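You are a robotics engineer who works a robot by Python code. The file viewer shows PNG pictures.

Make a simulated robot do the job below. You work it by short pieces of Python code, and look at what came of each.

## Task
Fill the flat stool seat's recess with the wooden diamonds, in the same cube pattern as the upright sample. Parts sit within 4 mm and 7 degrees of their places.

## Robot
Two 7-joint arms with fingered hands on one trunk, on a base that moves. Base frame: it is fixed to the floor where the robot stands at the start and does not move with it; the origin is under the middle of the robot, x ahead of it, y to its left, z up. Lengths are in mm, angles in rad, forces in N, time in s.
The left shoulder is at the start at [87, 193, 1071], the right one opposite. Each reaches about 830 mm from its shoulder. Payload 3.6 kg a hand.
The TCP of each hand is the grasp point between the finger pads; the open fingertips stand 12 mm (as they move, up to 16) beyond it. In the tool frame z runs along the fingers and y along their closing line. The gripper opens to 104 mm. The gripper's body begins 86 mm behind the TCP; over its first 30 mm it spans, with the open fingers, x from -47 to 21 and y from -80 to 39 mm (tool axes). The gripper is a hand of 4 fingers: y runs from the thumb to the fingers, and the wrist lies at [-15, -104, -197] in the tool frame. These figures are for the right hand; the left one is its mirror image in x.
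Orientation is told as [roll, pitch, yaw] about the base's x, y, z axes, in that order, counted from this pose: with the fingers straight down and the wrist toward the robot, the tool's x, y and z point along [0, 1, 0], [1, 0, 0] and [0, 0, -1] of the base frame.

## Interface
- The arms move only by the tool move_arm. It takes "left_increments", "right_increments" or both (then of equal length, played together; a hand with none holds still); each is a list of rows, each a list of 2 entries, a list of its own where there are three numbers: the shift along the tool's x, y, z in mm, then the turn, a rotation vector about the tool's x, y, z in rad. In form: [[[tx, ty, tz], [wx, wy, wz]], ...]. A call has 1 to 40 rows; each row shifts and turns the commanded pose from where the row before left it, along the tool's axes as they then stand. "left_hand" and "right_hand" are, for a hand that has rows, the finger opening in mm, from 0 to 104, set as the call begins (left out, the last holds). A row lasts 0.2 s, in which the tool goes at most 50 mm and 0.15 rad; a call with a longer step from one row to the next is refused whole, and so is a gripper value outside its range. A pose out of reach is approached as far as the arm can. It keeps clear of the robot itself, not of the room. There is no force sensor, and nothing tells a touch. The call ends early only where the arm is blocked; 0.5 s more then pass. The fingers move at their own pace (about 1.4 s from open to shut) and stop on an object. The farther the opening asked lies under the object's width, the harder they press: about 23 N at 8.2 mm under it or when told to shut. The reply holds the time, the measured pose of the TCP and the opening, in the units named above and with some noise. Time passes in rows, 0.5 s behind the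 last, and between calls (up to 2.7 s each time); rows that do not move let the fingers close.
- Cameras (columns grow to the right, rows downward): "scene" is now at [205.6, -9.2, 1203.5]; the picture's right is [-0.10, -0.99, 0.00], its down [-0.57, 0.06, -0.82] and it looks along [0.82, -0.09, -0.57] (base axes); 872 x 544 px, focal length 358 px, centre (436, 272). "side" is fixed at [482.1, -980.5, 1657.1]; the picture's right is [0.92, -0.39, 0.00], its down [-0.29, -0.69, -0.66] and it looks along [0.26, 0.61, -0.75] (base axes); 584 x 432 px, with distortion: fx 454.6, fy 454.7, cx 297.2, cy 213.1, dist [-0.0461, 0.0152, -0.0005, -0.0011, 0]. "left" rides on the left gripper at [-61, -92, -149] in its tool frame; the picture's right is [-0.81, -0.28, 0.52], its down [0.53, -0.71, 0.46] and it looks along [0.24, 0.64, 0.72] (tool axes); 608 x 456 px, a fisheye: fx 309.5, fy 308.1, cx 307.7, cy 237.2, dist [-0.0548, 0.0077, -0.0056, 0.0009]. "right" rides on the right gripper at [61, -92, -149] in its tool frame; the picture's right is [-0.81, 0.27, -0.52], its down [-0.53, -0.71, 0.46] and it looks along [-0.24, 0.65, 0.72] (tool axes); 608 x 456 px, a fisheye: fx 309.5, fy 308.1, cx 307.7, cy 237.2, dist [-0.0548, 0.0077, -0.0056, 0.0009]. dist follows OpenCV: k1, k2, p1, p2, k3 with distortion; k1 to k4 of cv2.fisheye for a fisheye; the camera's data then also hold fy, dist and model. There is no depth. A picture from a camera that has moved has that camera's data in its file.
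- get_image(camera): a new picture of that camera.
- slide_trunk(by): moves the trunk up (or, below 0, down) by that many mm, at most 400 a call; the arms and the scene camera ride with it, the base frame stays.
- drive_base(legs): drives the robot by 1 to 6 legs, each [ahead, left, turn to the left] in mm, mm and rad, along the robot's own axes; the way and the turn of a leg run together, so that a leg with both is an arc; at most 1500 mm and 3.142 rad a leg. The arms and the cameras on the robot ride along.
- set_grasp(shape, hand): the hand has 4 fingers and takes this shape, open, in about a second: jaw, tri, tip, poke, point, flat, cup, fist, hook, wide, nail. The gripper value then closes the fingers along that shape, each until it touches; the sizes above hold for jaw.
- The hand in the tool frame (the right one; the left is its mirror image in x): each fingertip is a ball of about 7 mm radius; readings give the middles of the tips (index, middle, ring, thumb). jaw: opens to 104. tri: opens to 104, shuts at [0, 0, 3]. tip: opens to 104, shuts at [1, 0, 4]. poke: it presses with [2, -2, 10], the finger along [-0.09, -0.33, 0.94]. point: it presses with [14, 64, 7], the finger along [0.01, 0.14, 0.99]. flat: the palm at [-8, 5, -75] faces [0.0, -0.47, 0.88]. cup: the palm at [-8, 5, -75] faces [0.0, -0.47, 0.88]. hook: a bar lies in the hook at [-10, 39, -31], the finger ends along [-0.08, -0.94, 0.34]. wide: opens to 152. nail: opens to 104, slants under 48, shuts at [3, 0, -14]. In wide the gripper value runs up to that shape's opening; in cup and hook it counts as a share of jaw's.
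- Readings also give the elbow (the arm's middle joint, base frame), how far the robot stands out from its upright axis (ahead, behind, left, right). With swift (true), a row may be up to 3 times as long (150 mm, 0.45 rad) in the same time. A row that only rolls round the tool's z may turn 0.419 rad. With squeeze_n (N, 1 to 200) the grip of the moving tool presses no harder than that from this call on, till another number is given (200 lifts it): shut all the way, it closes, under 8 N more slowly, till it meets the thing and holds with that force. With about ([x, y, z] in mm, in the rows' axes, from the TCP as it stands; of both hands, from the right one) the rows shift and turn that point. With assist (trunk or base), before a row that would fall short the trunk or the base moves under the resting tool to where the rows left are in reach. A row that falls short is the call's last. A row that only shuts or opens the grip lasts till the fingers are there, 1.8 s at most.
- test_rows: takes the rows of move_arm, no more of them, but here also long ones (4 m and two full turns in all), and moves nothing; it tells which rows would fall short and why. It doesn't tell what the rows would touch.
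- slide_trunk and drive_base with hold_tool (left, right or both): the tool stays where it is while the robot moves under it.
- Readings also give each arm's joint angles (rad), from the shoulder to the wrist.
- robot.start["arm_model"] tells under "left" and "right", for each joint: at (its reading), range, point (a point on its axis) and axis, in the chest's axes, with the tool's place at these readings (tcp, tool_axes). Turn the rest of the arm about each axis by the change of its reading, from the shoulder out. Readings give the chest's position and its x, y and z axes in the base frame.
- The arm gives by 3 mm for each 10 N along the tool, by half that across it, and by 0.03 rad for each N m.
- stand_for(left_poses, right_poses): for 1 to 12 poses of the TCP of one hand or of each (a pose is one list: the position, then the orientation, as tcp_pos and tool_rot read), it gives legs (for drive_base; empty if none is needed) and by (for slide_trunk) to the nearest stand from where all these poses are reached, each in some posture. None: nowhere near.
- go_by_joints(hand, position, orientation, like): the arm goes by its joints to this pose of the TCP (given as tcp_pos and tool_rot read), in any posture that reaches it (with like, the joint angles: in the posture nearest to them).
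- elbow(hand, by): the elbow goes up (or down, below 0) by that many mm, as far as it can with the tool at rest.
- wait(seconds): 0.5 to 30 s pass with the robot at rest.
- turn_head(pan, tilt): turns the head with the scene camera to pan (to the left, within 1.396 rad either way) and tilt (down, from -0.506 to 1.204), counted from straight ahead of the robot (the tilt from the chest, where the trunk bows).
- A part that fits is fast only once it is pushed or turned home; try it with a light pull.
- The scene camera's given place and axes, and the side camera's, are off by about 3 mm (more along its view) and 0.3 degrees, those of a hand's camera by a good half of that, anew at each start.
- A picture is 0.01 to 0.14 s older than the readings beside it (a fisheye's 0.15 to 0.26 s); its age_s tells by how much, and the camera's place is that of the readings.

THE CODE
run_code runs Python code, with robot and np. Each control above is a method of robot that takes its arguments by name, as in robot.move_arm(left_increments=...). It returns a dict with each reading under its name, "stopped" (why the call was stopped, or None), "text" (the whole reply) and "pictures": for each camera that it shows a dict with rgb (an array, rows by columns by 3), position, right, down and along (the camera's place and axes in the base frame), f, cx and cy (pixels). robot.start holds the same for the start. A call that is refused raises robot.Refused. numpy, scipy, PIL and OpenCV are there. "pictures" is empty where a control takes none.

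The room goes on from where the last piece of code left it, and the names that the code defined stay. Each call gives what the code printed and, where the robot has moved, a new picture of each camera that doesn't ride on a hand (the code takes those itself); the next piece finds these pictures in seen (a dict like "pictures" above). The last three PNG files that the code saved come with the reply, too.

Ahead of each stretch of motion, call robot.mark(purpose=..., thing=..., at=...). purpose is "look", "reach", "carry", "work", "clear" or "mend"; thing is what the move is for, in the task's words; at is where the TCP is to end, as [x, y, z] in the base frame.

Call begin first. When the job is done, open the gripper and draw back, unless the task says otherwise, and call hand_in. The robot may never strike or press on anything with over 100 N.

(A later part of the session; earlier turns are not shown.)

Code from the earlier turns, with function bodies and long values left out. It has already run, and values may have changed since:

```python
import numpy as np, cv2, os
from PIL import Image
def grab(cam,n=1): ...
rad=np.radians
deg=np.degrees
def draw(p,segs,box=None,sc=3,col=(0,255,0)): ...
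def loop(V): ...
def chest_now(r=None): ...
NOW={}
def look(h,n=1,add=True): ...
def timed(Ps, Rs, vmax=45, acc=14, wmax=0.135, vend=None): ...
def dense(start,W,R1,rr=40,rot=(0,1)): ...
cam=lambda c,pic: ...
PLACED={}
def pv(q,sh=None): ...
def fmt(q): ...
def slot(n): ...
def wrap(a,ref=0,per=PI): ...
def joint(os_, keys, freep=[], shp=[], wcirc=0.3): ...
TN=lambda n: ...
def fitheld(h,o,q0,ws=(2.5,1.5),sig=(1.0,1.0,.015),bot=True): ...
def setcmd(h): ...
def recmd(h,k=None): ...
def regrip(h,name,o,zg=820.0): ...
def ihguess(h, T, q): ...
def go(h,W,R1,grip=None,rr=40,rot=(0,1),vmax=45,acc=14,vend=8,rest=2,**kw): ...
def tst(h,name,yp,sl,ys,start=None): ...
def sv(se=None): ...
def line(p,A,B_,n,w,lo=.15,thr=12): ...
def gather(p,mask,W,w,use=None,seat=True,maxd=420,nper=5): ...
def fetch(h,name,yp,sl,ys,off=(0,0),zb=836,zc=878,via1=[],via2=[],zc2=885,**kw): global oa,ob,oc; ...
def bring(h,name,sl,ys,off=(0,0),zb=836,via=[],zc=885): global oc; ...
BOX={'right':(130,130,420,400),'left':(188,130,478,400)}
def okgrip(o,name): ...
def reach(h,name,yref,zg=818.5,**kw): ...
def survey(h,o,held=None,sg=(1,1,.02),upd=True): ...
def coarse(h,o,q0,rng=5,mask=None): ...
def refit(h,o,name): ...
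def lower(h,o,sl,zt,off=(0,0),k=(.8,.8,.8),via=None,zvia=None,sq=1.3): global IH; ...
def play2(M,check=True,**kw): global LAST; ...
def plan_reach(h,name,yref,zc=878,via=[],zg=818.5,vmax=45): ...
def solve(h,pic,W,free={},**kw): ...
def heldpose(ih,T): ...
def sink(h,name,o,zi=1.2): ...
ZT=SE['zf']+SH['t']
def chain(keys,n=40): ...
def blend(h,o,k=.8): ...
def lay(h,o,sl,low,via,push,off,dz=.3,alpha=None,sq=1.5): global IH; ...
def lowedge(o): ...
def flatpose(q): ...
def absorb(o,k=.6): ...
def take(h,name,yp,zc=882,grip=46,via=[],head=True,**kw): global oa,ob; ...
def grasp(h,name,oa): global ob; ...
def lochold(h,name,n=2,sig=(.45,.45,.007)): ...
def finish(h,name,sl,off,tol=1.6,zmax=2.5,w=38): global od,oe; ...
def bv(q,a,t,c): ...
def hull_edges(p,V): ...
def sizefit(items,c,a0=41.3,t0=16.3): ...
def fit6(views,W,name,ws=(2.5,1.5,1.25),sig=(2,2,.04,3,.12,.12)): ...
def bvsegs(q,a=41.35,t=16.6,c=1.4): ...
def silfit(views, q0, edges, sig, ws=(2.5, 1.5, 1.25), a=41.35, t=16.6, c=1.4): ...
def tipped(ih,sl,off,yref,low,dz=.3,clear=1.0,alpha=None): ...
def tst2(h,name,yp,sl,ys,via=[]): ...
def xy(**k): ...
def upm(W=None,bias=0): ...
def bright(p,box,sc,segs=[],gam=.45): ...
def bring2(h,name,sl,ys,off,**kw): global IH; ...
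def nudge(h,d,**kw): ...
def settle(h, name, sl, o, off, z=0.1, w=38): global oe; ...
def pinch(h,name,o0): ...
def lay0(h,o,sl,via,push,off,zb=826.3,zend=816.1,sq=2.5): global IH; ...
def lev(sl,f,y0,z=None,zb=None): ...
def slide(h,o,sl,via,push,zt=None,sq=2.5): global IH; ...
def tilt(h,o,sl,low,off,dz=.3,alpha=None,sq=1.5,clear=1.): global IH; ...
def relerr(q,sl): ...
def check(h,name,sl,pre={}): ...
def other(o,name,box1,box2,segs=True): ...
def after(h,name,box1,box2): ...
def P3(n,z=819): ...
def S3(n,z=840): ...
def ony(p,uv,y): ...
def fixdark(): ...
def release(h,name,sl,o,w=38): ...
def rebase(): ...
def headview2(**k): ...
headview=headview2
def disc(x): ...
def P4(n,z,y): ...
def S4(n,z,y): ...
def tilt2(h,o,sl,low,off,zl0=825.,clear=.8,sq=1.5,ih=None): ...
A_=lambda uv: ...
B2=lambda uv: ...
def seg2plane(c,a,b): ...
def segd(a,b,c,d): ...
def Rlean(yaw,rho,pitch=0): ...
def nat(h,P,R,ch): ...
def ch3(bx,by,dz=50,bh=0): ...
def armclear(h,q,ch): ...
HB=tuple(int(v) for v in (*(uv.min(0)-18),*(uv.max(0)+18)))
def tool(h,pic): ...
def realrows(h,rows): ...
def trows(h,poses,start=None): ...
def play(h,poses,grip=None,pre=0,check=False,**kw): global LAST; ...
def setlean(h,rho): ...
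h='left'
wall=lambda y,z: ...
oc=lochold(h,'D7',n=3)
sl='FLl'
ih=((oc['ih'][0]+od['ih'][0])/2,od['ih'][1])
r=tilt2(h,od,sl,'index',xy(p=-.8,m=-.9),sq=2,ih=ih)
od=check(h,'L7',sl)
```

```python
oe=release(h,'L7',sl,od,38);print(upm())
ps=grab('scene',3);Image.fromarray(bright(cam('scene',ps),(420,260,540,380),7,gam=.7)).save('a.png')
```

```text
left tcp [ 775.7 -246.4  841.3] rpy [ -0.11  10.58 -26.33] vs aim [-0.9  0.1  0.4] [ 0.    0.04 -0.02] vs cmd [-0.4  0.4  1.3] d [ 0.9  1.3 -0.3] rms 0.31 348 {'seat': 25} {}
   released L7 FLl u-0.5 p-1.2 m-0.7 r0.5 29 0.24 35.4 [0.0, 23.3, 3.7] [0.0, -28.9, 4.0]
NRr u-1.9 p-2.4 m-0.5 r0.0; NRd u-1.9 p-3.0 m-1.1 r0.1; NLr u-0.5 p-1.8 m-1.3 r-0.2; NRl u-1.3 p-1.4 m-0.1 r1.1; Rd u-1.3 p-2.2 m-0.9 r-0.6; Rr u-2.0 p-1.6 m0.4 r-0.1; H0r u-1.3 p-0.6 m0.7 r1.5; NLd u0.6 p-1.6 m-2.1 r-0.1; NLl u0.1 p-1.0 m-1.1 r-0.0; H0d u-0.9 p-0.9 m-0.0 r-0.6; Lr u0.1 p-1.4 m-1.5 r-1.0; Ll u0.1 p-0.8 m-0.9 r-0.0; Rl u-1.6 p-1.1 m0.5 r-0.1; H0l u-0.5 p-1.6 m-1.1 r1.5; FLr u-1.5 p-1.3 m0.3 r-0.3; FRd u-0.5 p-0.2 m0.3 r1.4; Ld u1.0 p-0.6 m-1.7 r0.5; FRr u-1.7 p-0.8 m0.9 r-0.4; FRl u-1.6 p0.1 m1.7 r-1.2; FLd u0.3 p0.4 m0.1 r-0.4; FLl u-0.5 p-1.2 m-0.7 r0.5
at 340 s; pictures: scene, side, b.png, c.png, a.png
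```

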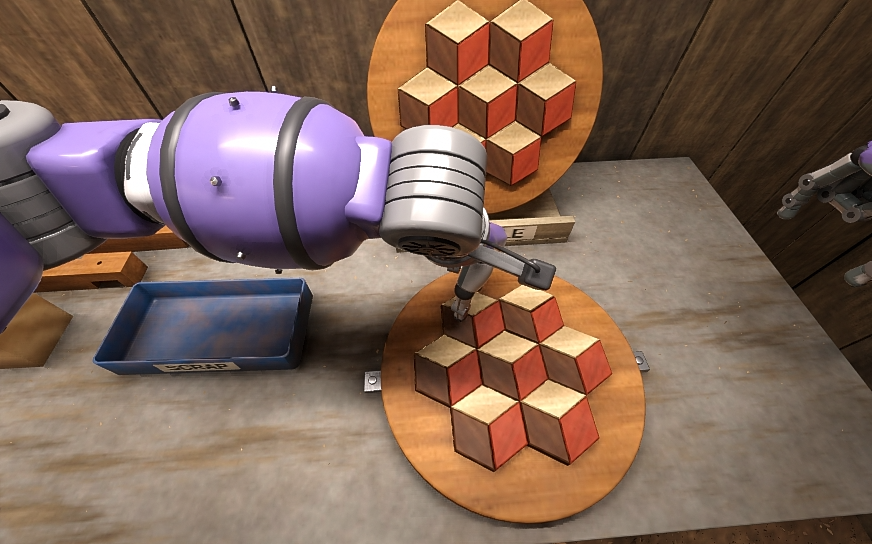

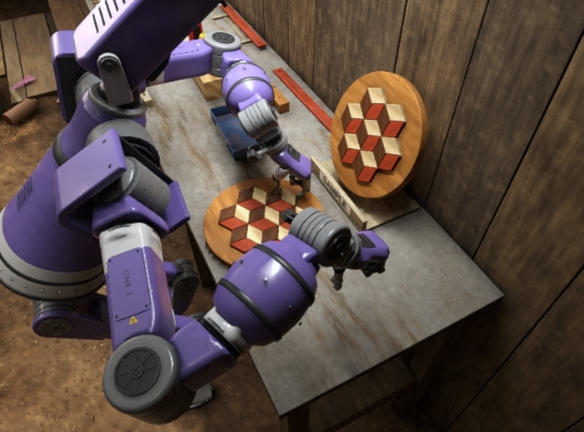

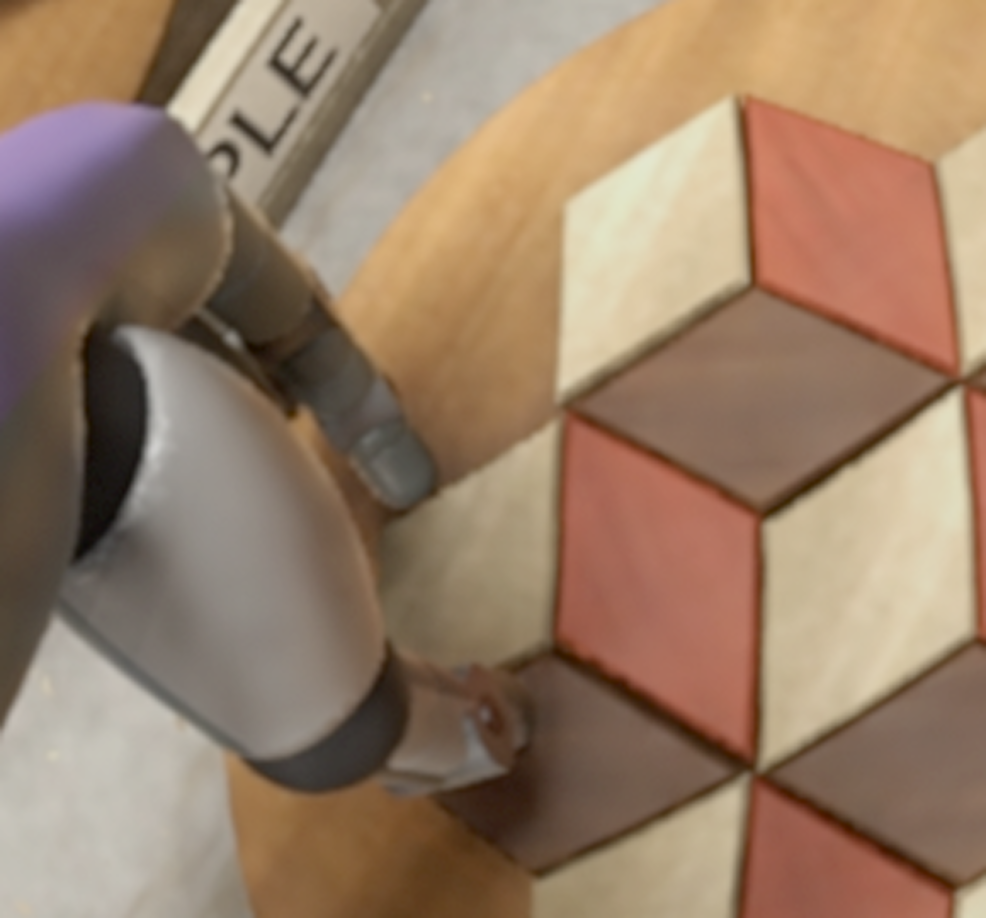

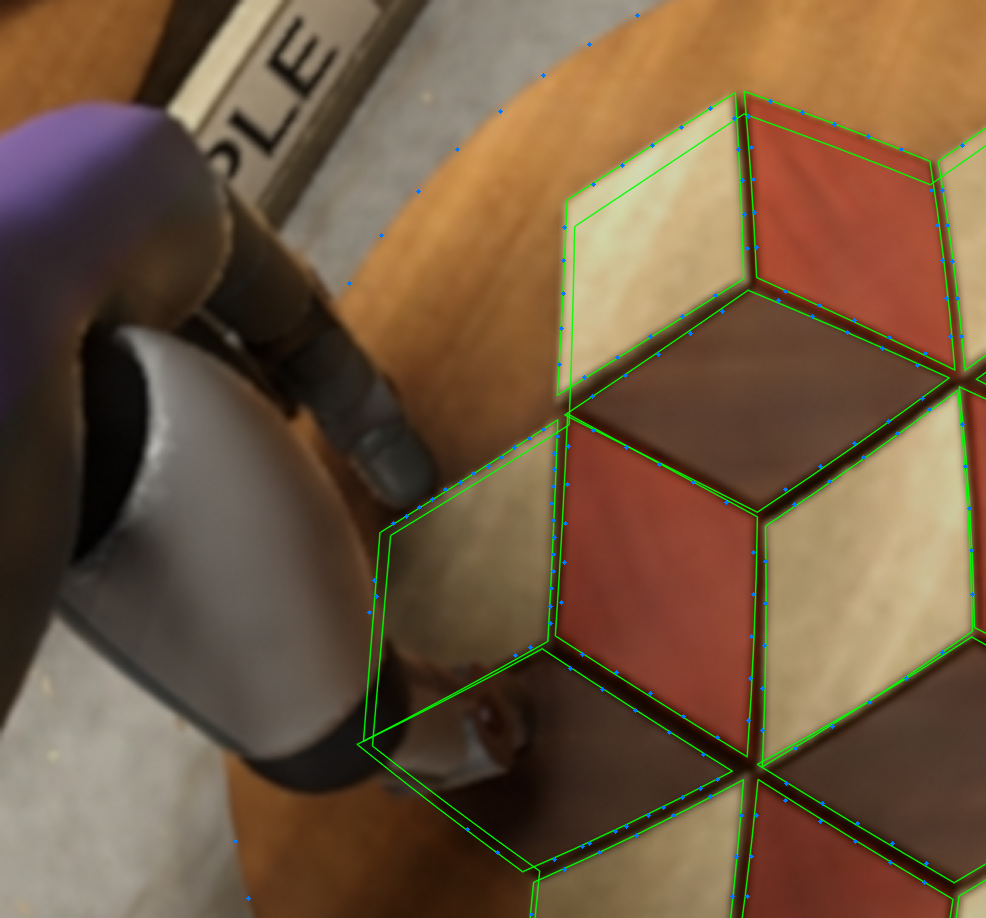

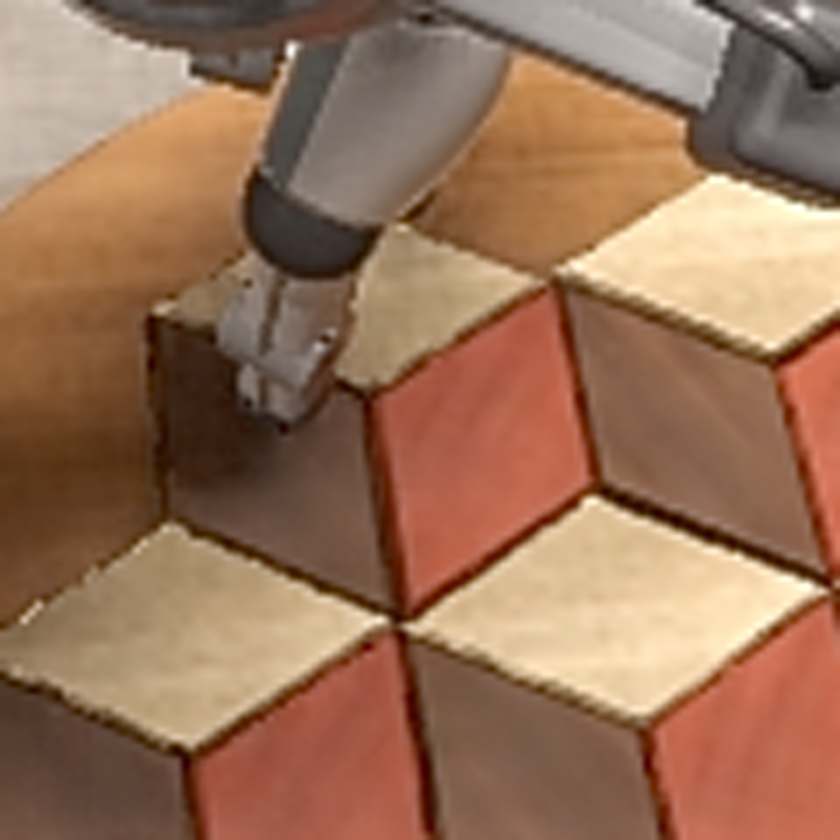

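```python
P0_=NOW[h][0];Pe=np.array([800.,20,960])
robot.mark(purpose='clear',thing='stool seat with the wooden diamonds',at=[float(v) for v in Pe])
W=[(P0_[0]+2,P0_[1],905),Pe];Lt=np.linalg.norm(np.diff(np.array([P0_]+W),axis=0),axis=1).sum()
ps_=timed(*dense(NOW[h],W,rad(-10),45,(25/Lt,1)),vmax=45,vend=8);ch=chest_now()
worst=min(armclear(h,qq,ch)[0] for P_,R_ in ps_ for qq in nat(h,P_,R_,ch)[0][::2]);print(worst)
assert worst>25
r=play(h,ps_+[ps_[-1]],50,check=True);print(r['left_tcp_pos'],r['left_elbow'],r['left_width'],r['right_tcp_pos'],r['right_width'])
o=headview();print(upm(o['W']))
E=[(PLACED[n],np.linalg.norm(o['W'][n][:2]-slot(PLACED[n])[:2]),abs(deg(wrap(o['W'][n][2]-slot(PLACED[n])[2])))) for n in PLACED]
print(len(E),max(E,key=lambda e:e[1]),max(E,key=lambda e:e[2]))
ps=grab('scene',3);Image.fromarray(draw(ps,[],(360,0,660,530),2)).save('b.png')
pl=look(h,3);Image.fromarray(bright(pl,(0,0,608,456),2,gam=.8)).save('c.png')
```

```text
90.11314664097384
[800.9, 16.1, 958.1] [538.6, 283.9, 1118.6] 52.0 [771.1, -584.8, 950.9] 70.5
   head: NRr [-0.7 -2. ] -0.2 (20,0.06); NRd [-1.9 -1.8] -1.3 (15,0.34); NLr [-0.4 -1.1] -0.2 (20,0.37); NRl [-0.1 -1.7] 0.8 (25,0.11); Rd [-1.7 -1.5] -1.0 (15,0.28); Rr [ 0.  -2.2] -0.6 (19,0.33); H0r [ 0.8 -1.5] 1.7 (15,0.19); NLd [-1.6 -0.1] -0.3 (19,0.34); NLl [-0.7 -0.3] 0.2 (20,0.06); H0d [ 0.2 -1.3] -0.8 (15,0.27); Lr [-0.9 -0.3] -1.7 (21,0.46); Ll [-0.7 -0.6] 0.4 (20,0.13); Rl [ 0.3 -1.7] -0.4 (20,0.15); H0l [-1.1 -0.8] 1.5 (20,0.09); FLr [-0.2 -1.8] -0.4 (20,0.36); FRd [ 0.5 -0.5] 1.9 (15,0.27); Ld [-0.8  0.5] 1.1 (19,0.31); FRr [ 0.6 -1.8] -0.7 (20,0.25); FRl [ 1.5 -1.4] -0.8 (20,0.14); FLd [ 0.9 -0.5] -1.3 (15,0.21); FLl [-0.6 -0.6] 0.2 (20,0.10)
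NRr u-1.9 p-1.7 m0.2 r-0.2; NRd u-1.6 p-2.6 m-1.0 r-1.3; NLr u-1.0 p-1.0 m0.1 r-0.2; NRl u-1.7 p-1.0 m0.7 r0.8; Rd u-1.4 p-2.3 m-0.9 r-1.0; Rr u-2.2 p-1.2 m1.0 r-0.6; H0r u-1.5 p-0.2 m1.3 r1.7; NLd u0.0 p-1.3 m-1.4 r-0.3; NLl u-0.2 p-0.7 m-0.5 r0.2; H0d u-1.3 p-0.6 m0.8 r-0.8; Lr u-0.3 p-0.9 m-0.7 r-1.7; Ll u-0.6 p-0.9 m-0.4 r0.4; Rl u-1.7 p-0.7 m1.0 r-0.4; H0l u-0.7 p-1.3 m-0.7 r1.5; FLr u-1.8 p-1.2 m0.6 r-0.4; FRd u-0.5 p0.1 m0.6 r1.9; Ld u0.6 p-0.4 m-0.9 r1.1; FRr u-1.9 p-0.5 m1.3 r-0.7; FRl u-1.5 p0.4 m1.9 r-0.8; FLd u-0.5 p0.4 m1.0 r-1.3; FLl u-0.5 p-0.8 m-0.2 r0.2
21 ('NRd', np.float64(2.6158358885225117), np.float64(1.3482070759593319)) ('FRd', np.float64(0.6463933136048667), np.float64(1.8819158530870406))
at 343 s; pictures: scene, side, a.png, b.png, c.png
```

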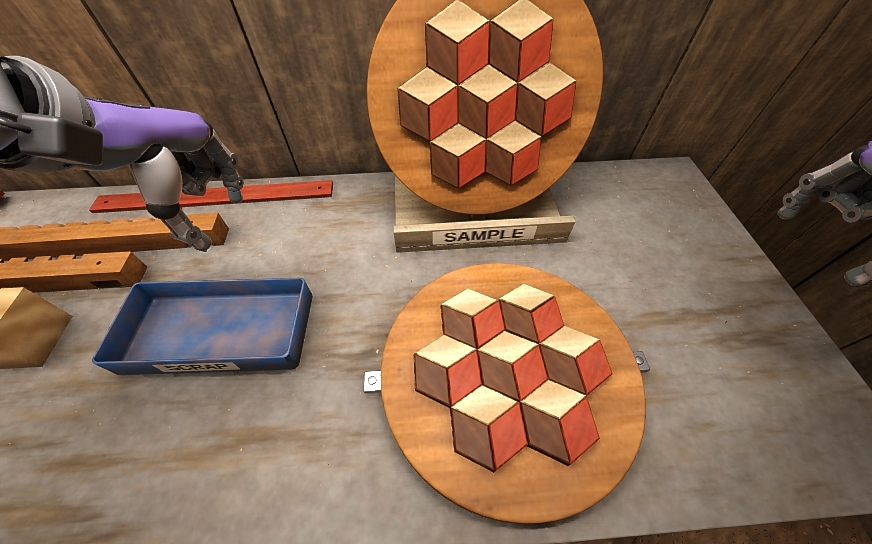

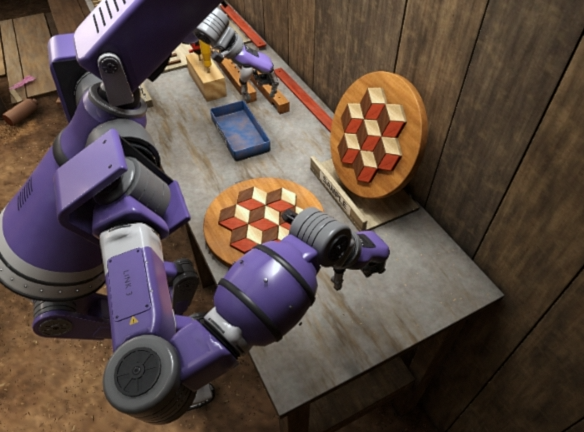

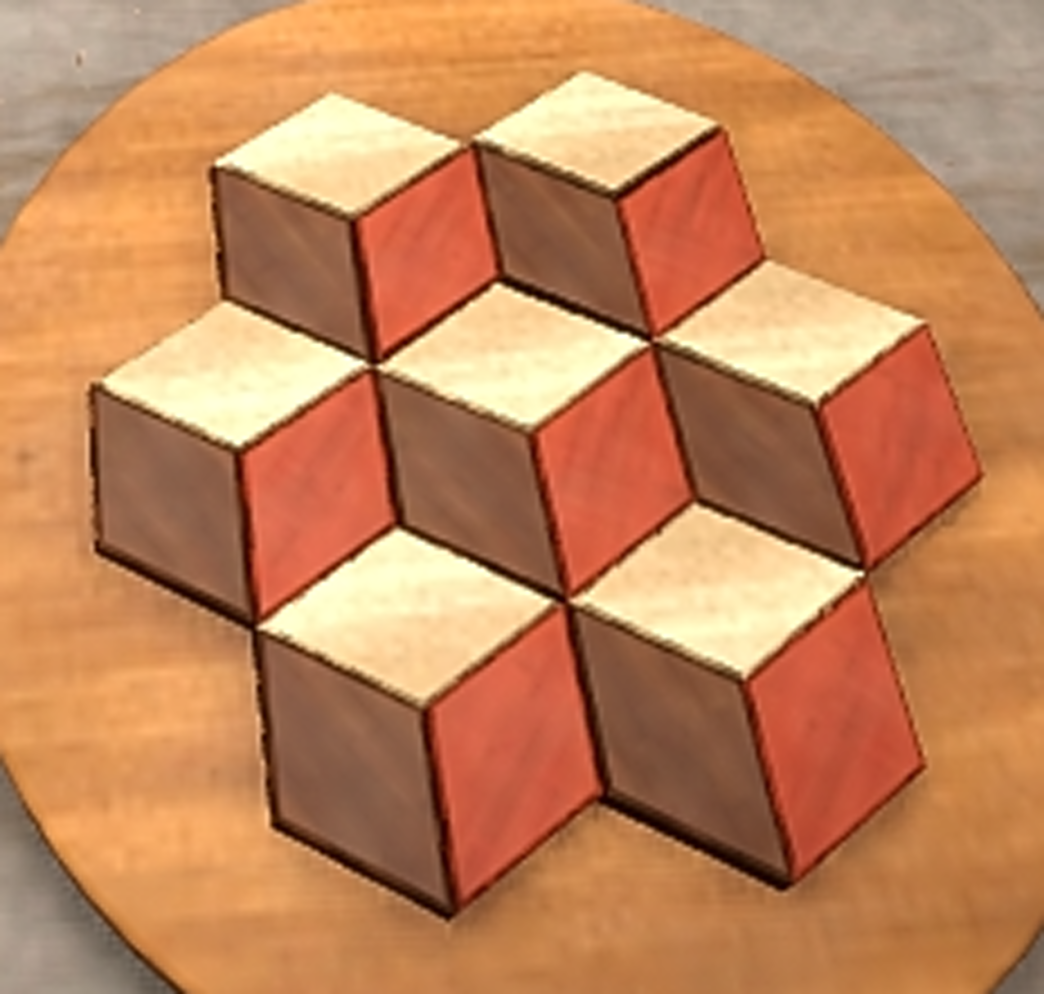

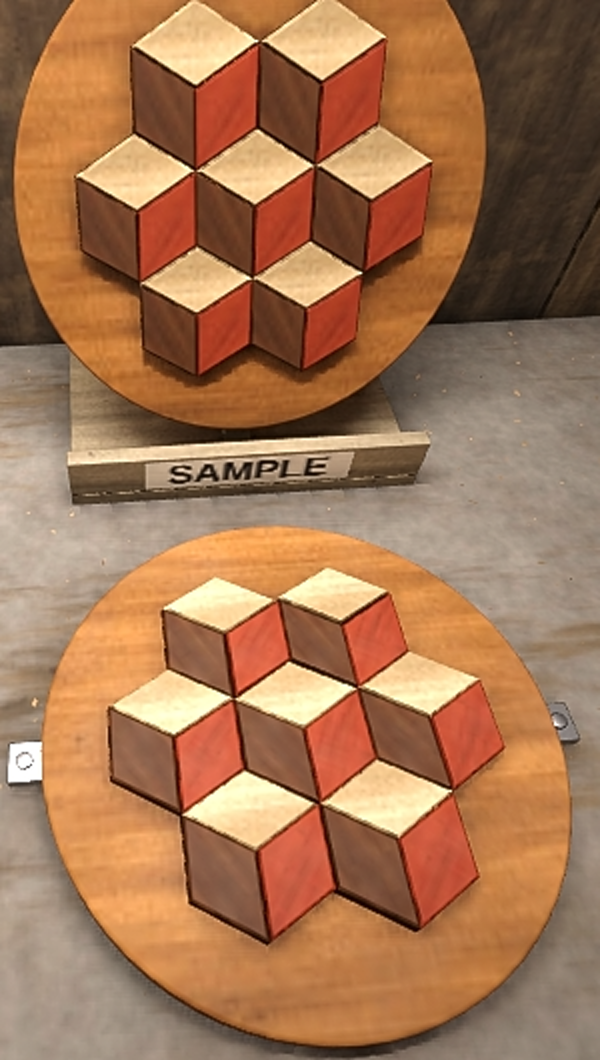

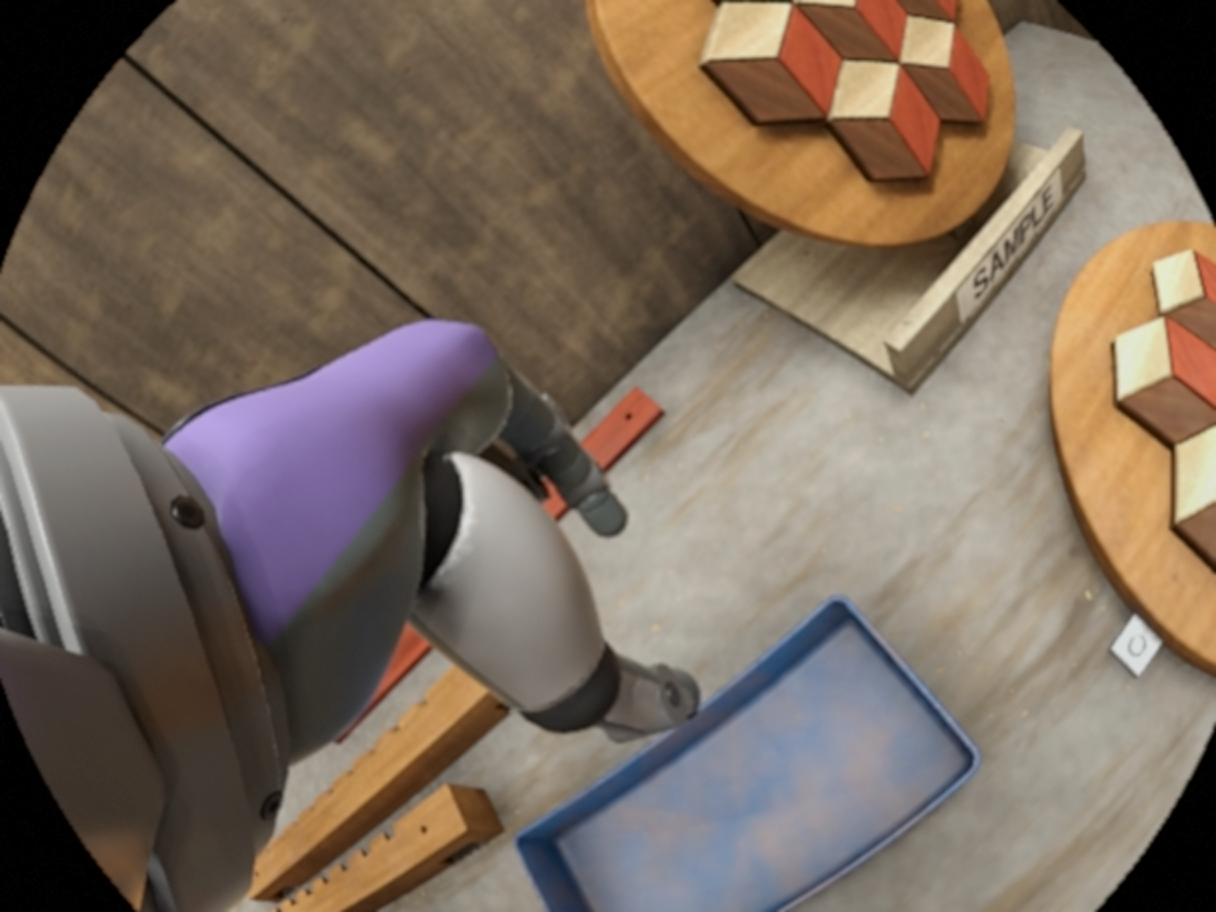

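```python
sd=grab('side',4);s0=robot.start['pictures']['side']['rgb']
up=lambda a:cv2.resize(a[0:330,130:510],None,fx=2.2,fy=2.2,interpolation=cv2.INTER_CUBIC)
Image.fromarray(np.hstack([up(s0),up(sd['rgb'])])).save('a.png')
ps=grab('scene',5);o=headview(upd=0,name='c.png')
segs=[]
for n in PLACED:segs+=loop(pv(slot(PLACED[n]))[:4])
Image.fromarray(draw(o['c'],segs,HB,4.5)).save('b.png')
# height check: triangulate each top centre from the head view and the last hand view
for n in PLACED:
    A=np.r_[o['W'][n][:2],ZT];B_=np.r_[oe['W'][n][:2],ZT];c1=o['c']['position'];c2=oe['c']['position']
    d1=(A-c1)/np.linalg.norm(A-c1);d2=(B_-c2)/np.linalg.norm(B_-c2)
    t=np.linalg.lstsq(np.c_[d1,-d2],c2-c1,rcond=None)[0];X=(c1+d1*t[0]+c2+d2*t[1])/2
    print(PLACED[n],round(X[2]-ZT,1),end='; ')
```

```text
head: NRr [-0.6 -2.1] -0.2 (20,0.06); NRd [-1.9 -1.8] -1.6 (15,0.34); NLr [-0.2 -1.2] -0.3 (20,0.36); NRl [ 0.1 -1.8] 0.8 (25,0.11); Rd [-1.6 -1.6] -1.1 (15,0.28); Rr [ 0.4 -2.3] -0.8 (20,0.34); H0r [ 0.9 -1.6] 1.8 (15,0.18); NLd [-1.8 -0.5] -1.2 (15,0.27); NLl [-0.5 -0.3] 0.2 (20,0.06); H0d [ 0.4 -1.4] -0.9 (15,0.27); Lr [-0.6 -0.5] -1.8 (21,0.47); Ll [-0.6 -0.7] 0.5 (20,0.13); Rl [ 0.4 -1.8] -0.4 (20,0.14); H0l [-1.  -0.9] 1.5 (20,0.09); FLr [ 0.  -1.9] -0.5 (20,0.36); FRd [ 0.6 -0.5] 2.1 (15,0.27); Ld [-0.6  0.4] 1.2 (19,0.30); FRr [ 0.8 -1.9] -0.8 (20,0.25); FRl [ 1.6 -1.5] -0.7 (20,0.14); FLd [ 1.1 -0.1] -0.6 (19,0.31); FLl [-0.4 -0.6] 0.1 (20,0.10)
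NRr 1.7; NRd 0.7; NLr 2.7; NRl 1.7; Rd 0.3; Rr 1.8; H0r 1.8; NLd 1.2; NLl 1.5; H0d 2.2; Lr 2.1; Ll 1.8; Rl 1.8; H0l 1.7; FLr 2.2; FRd 2.2; Ld 1.6; FRr 2.2; FRl 3.3; FLd 2.2; FLl 0.4;
at 343 s; pictures: a.png, c.png, b.png
```

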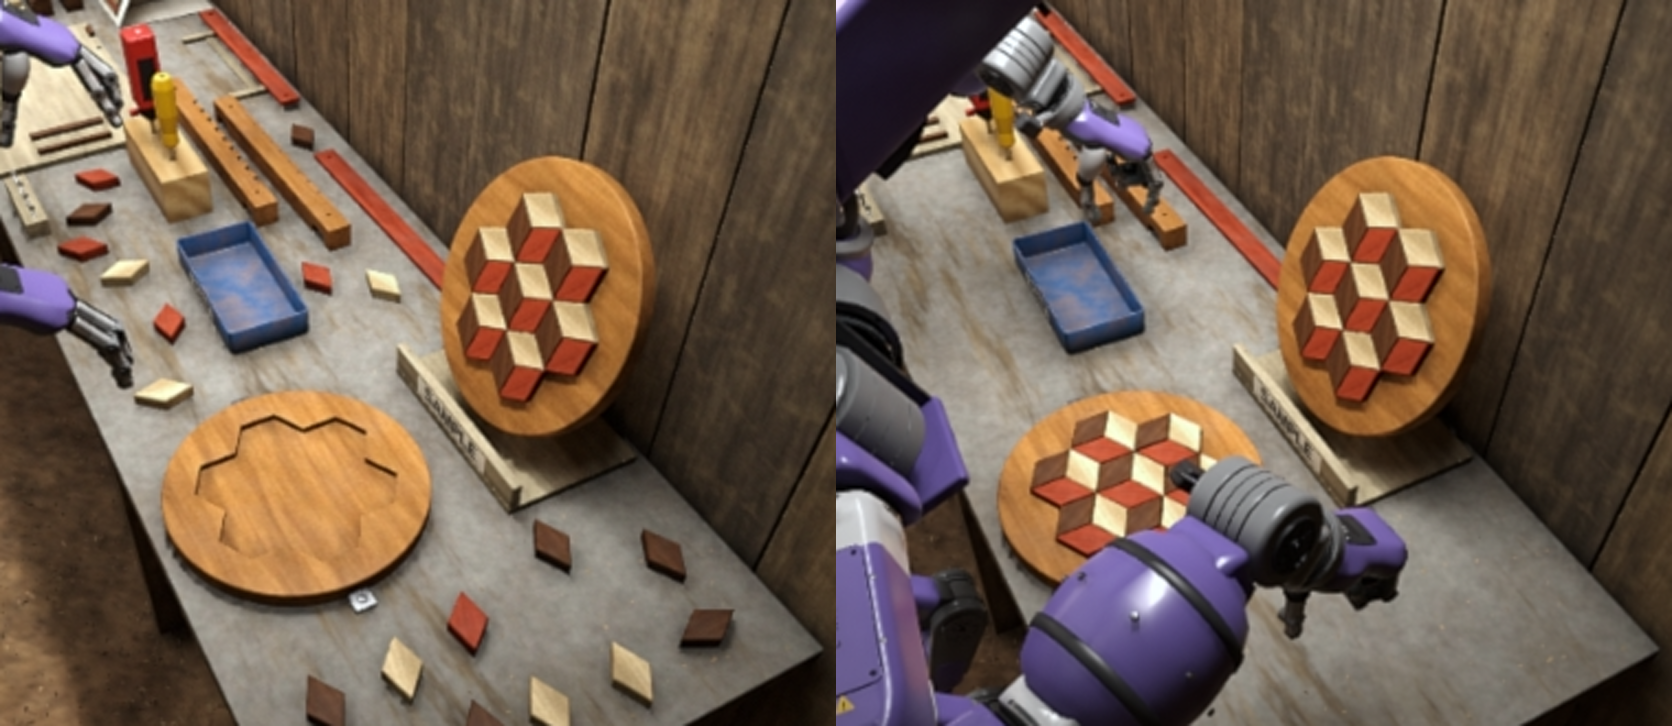

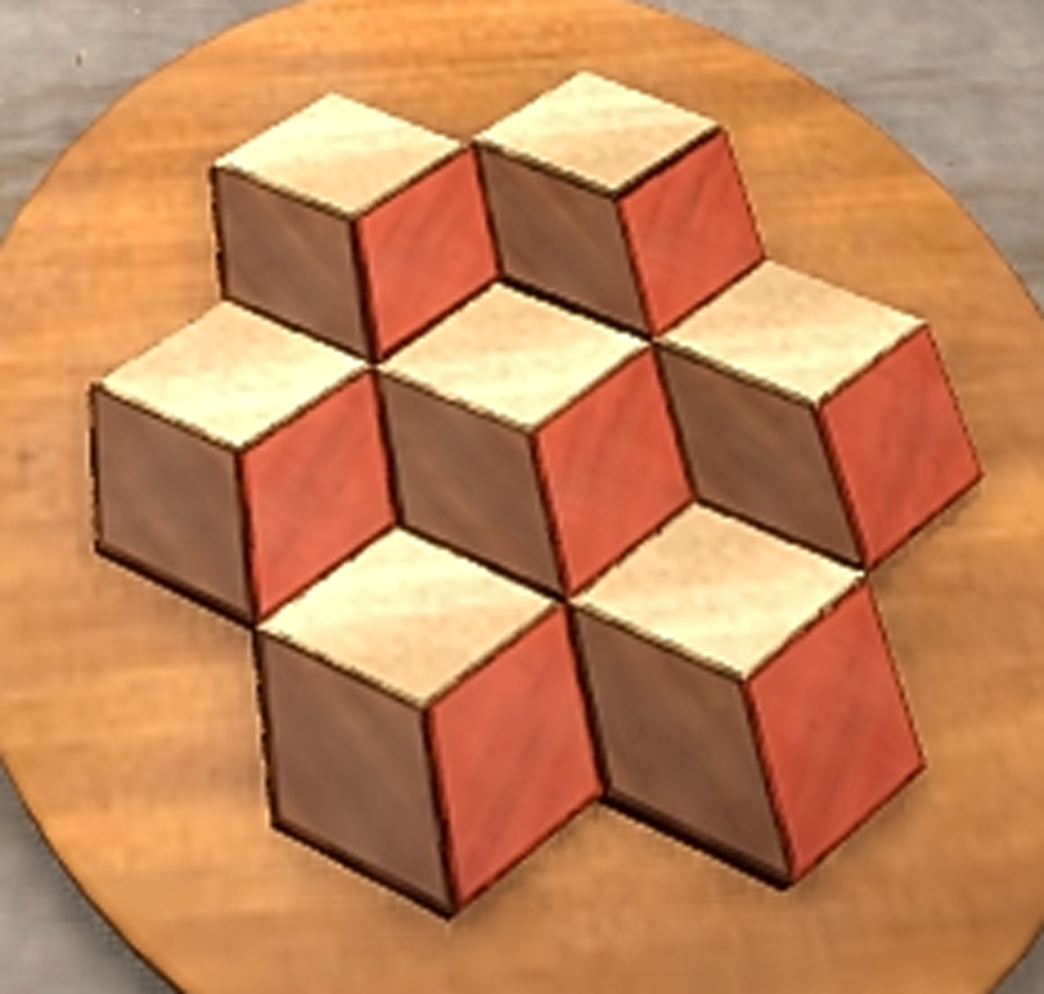

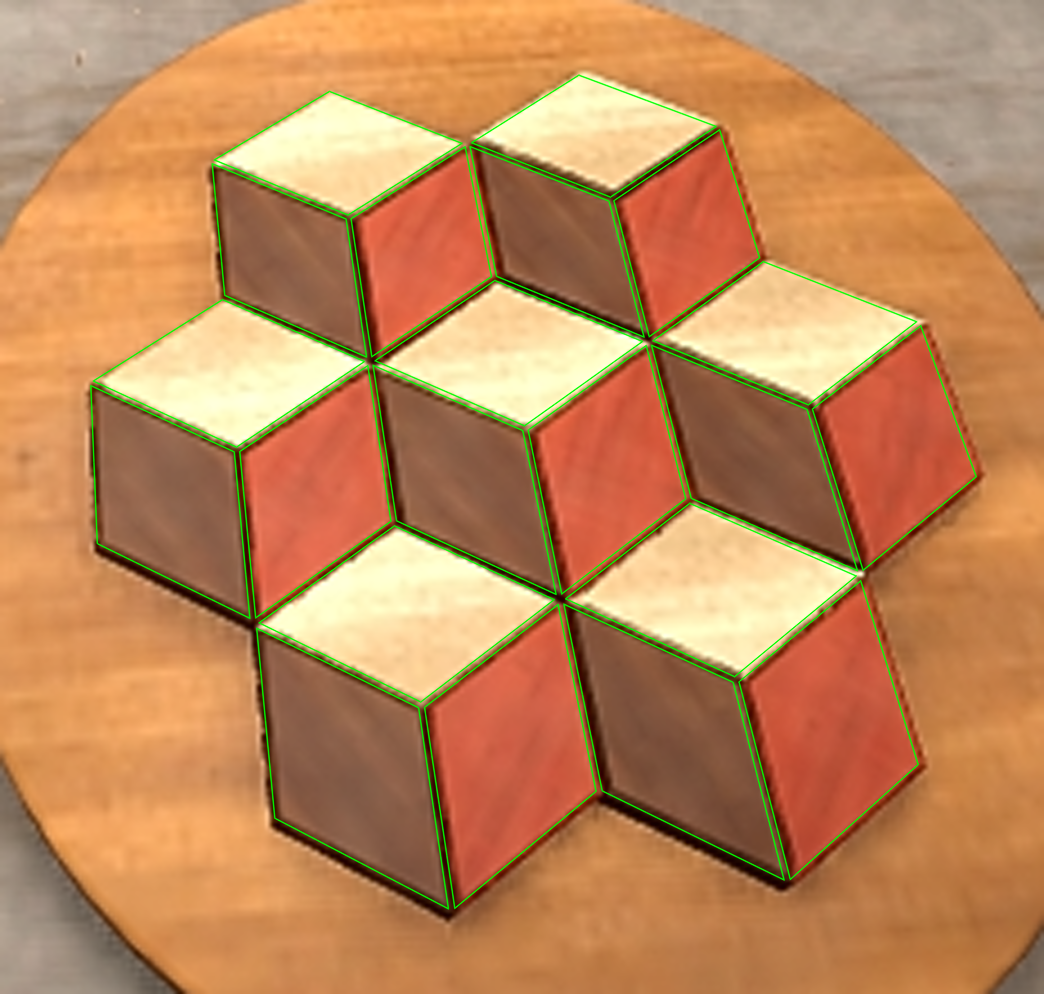

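Request:
hand_in()

```text
Handed in.
```

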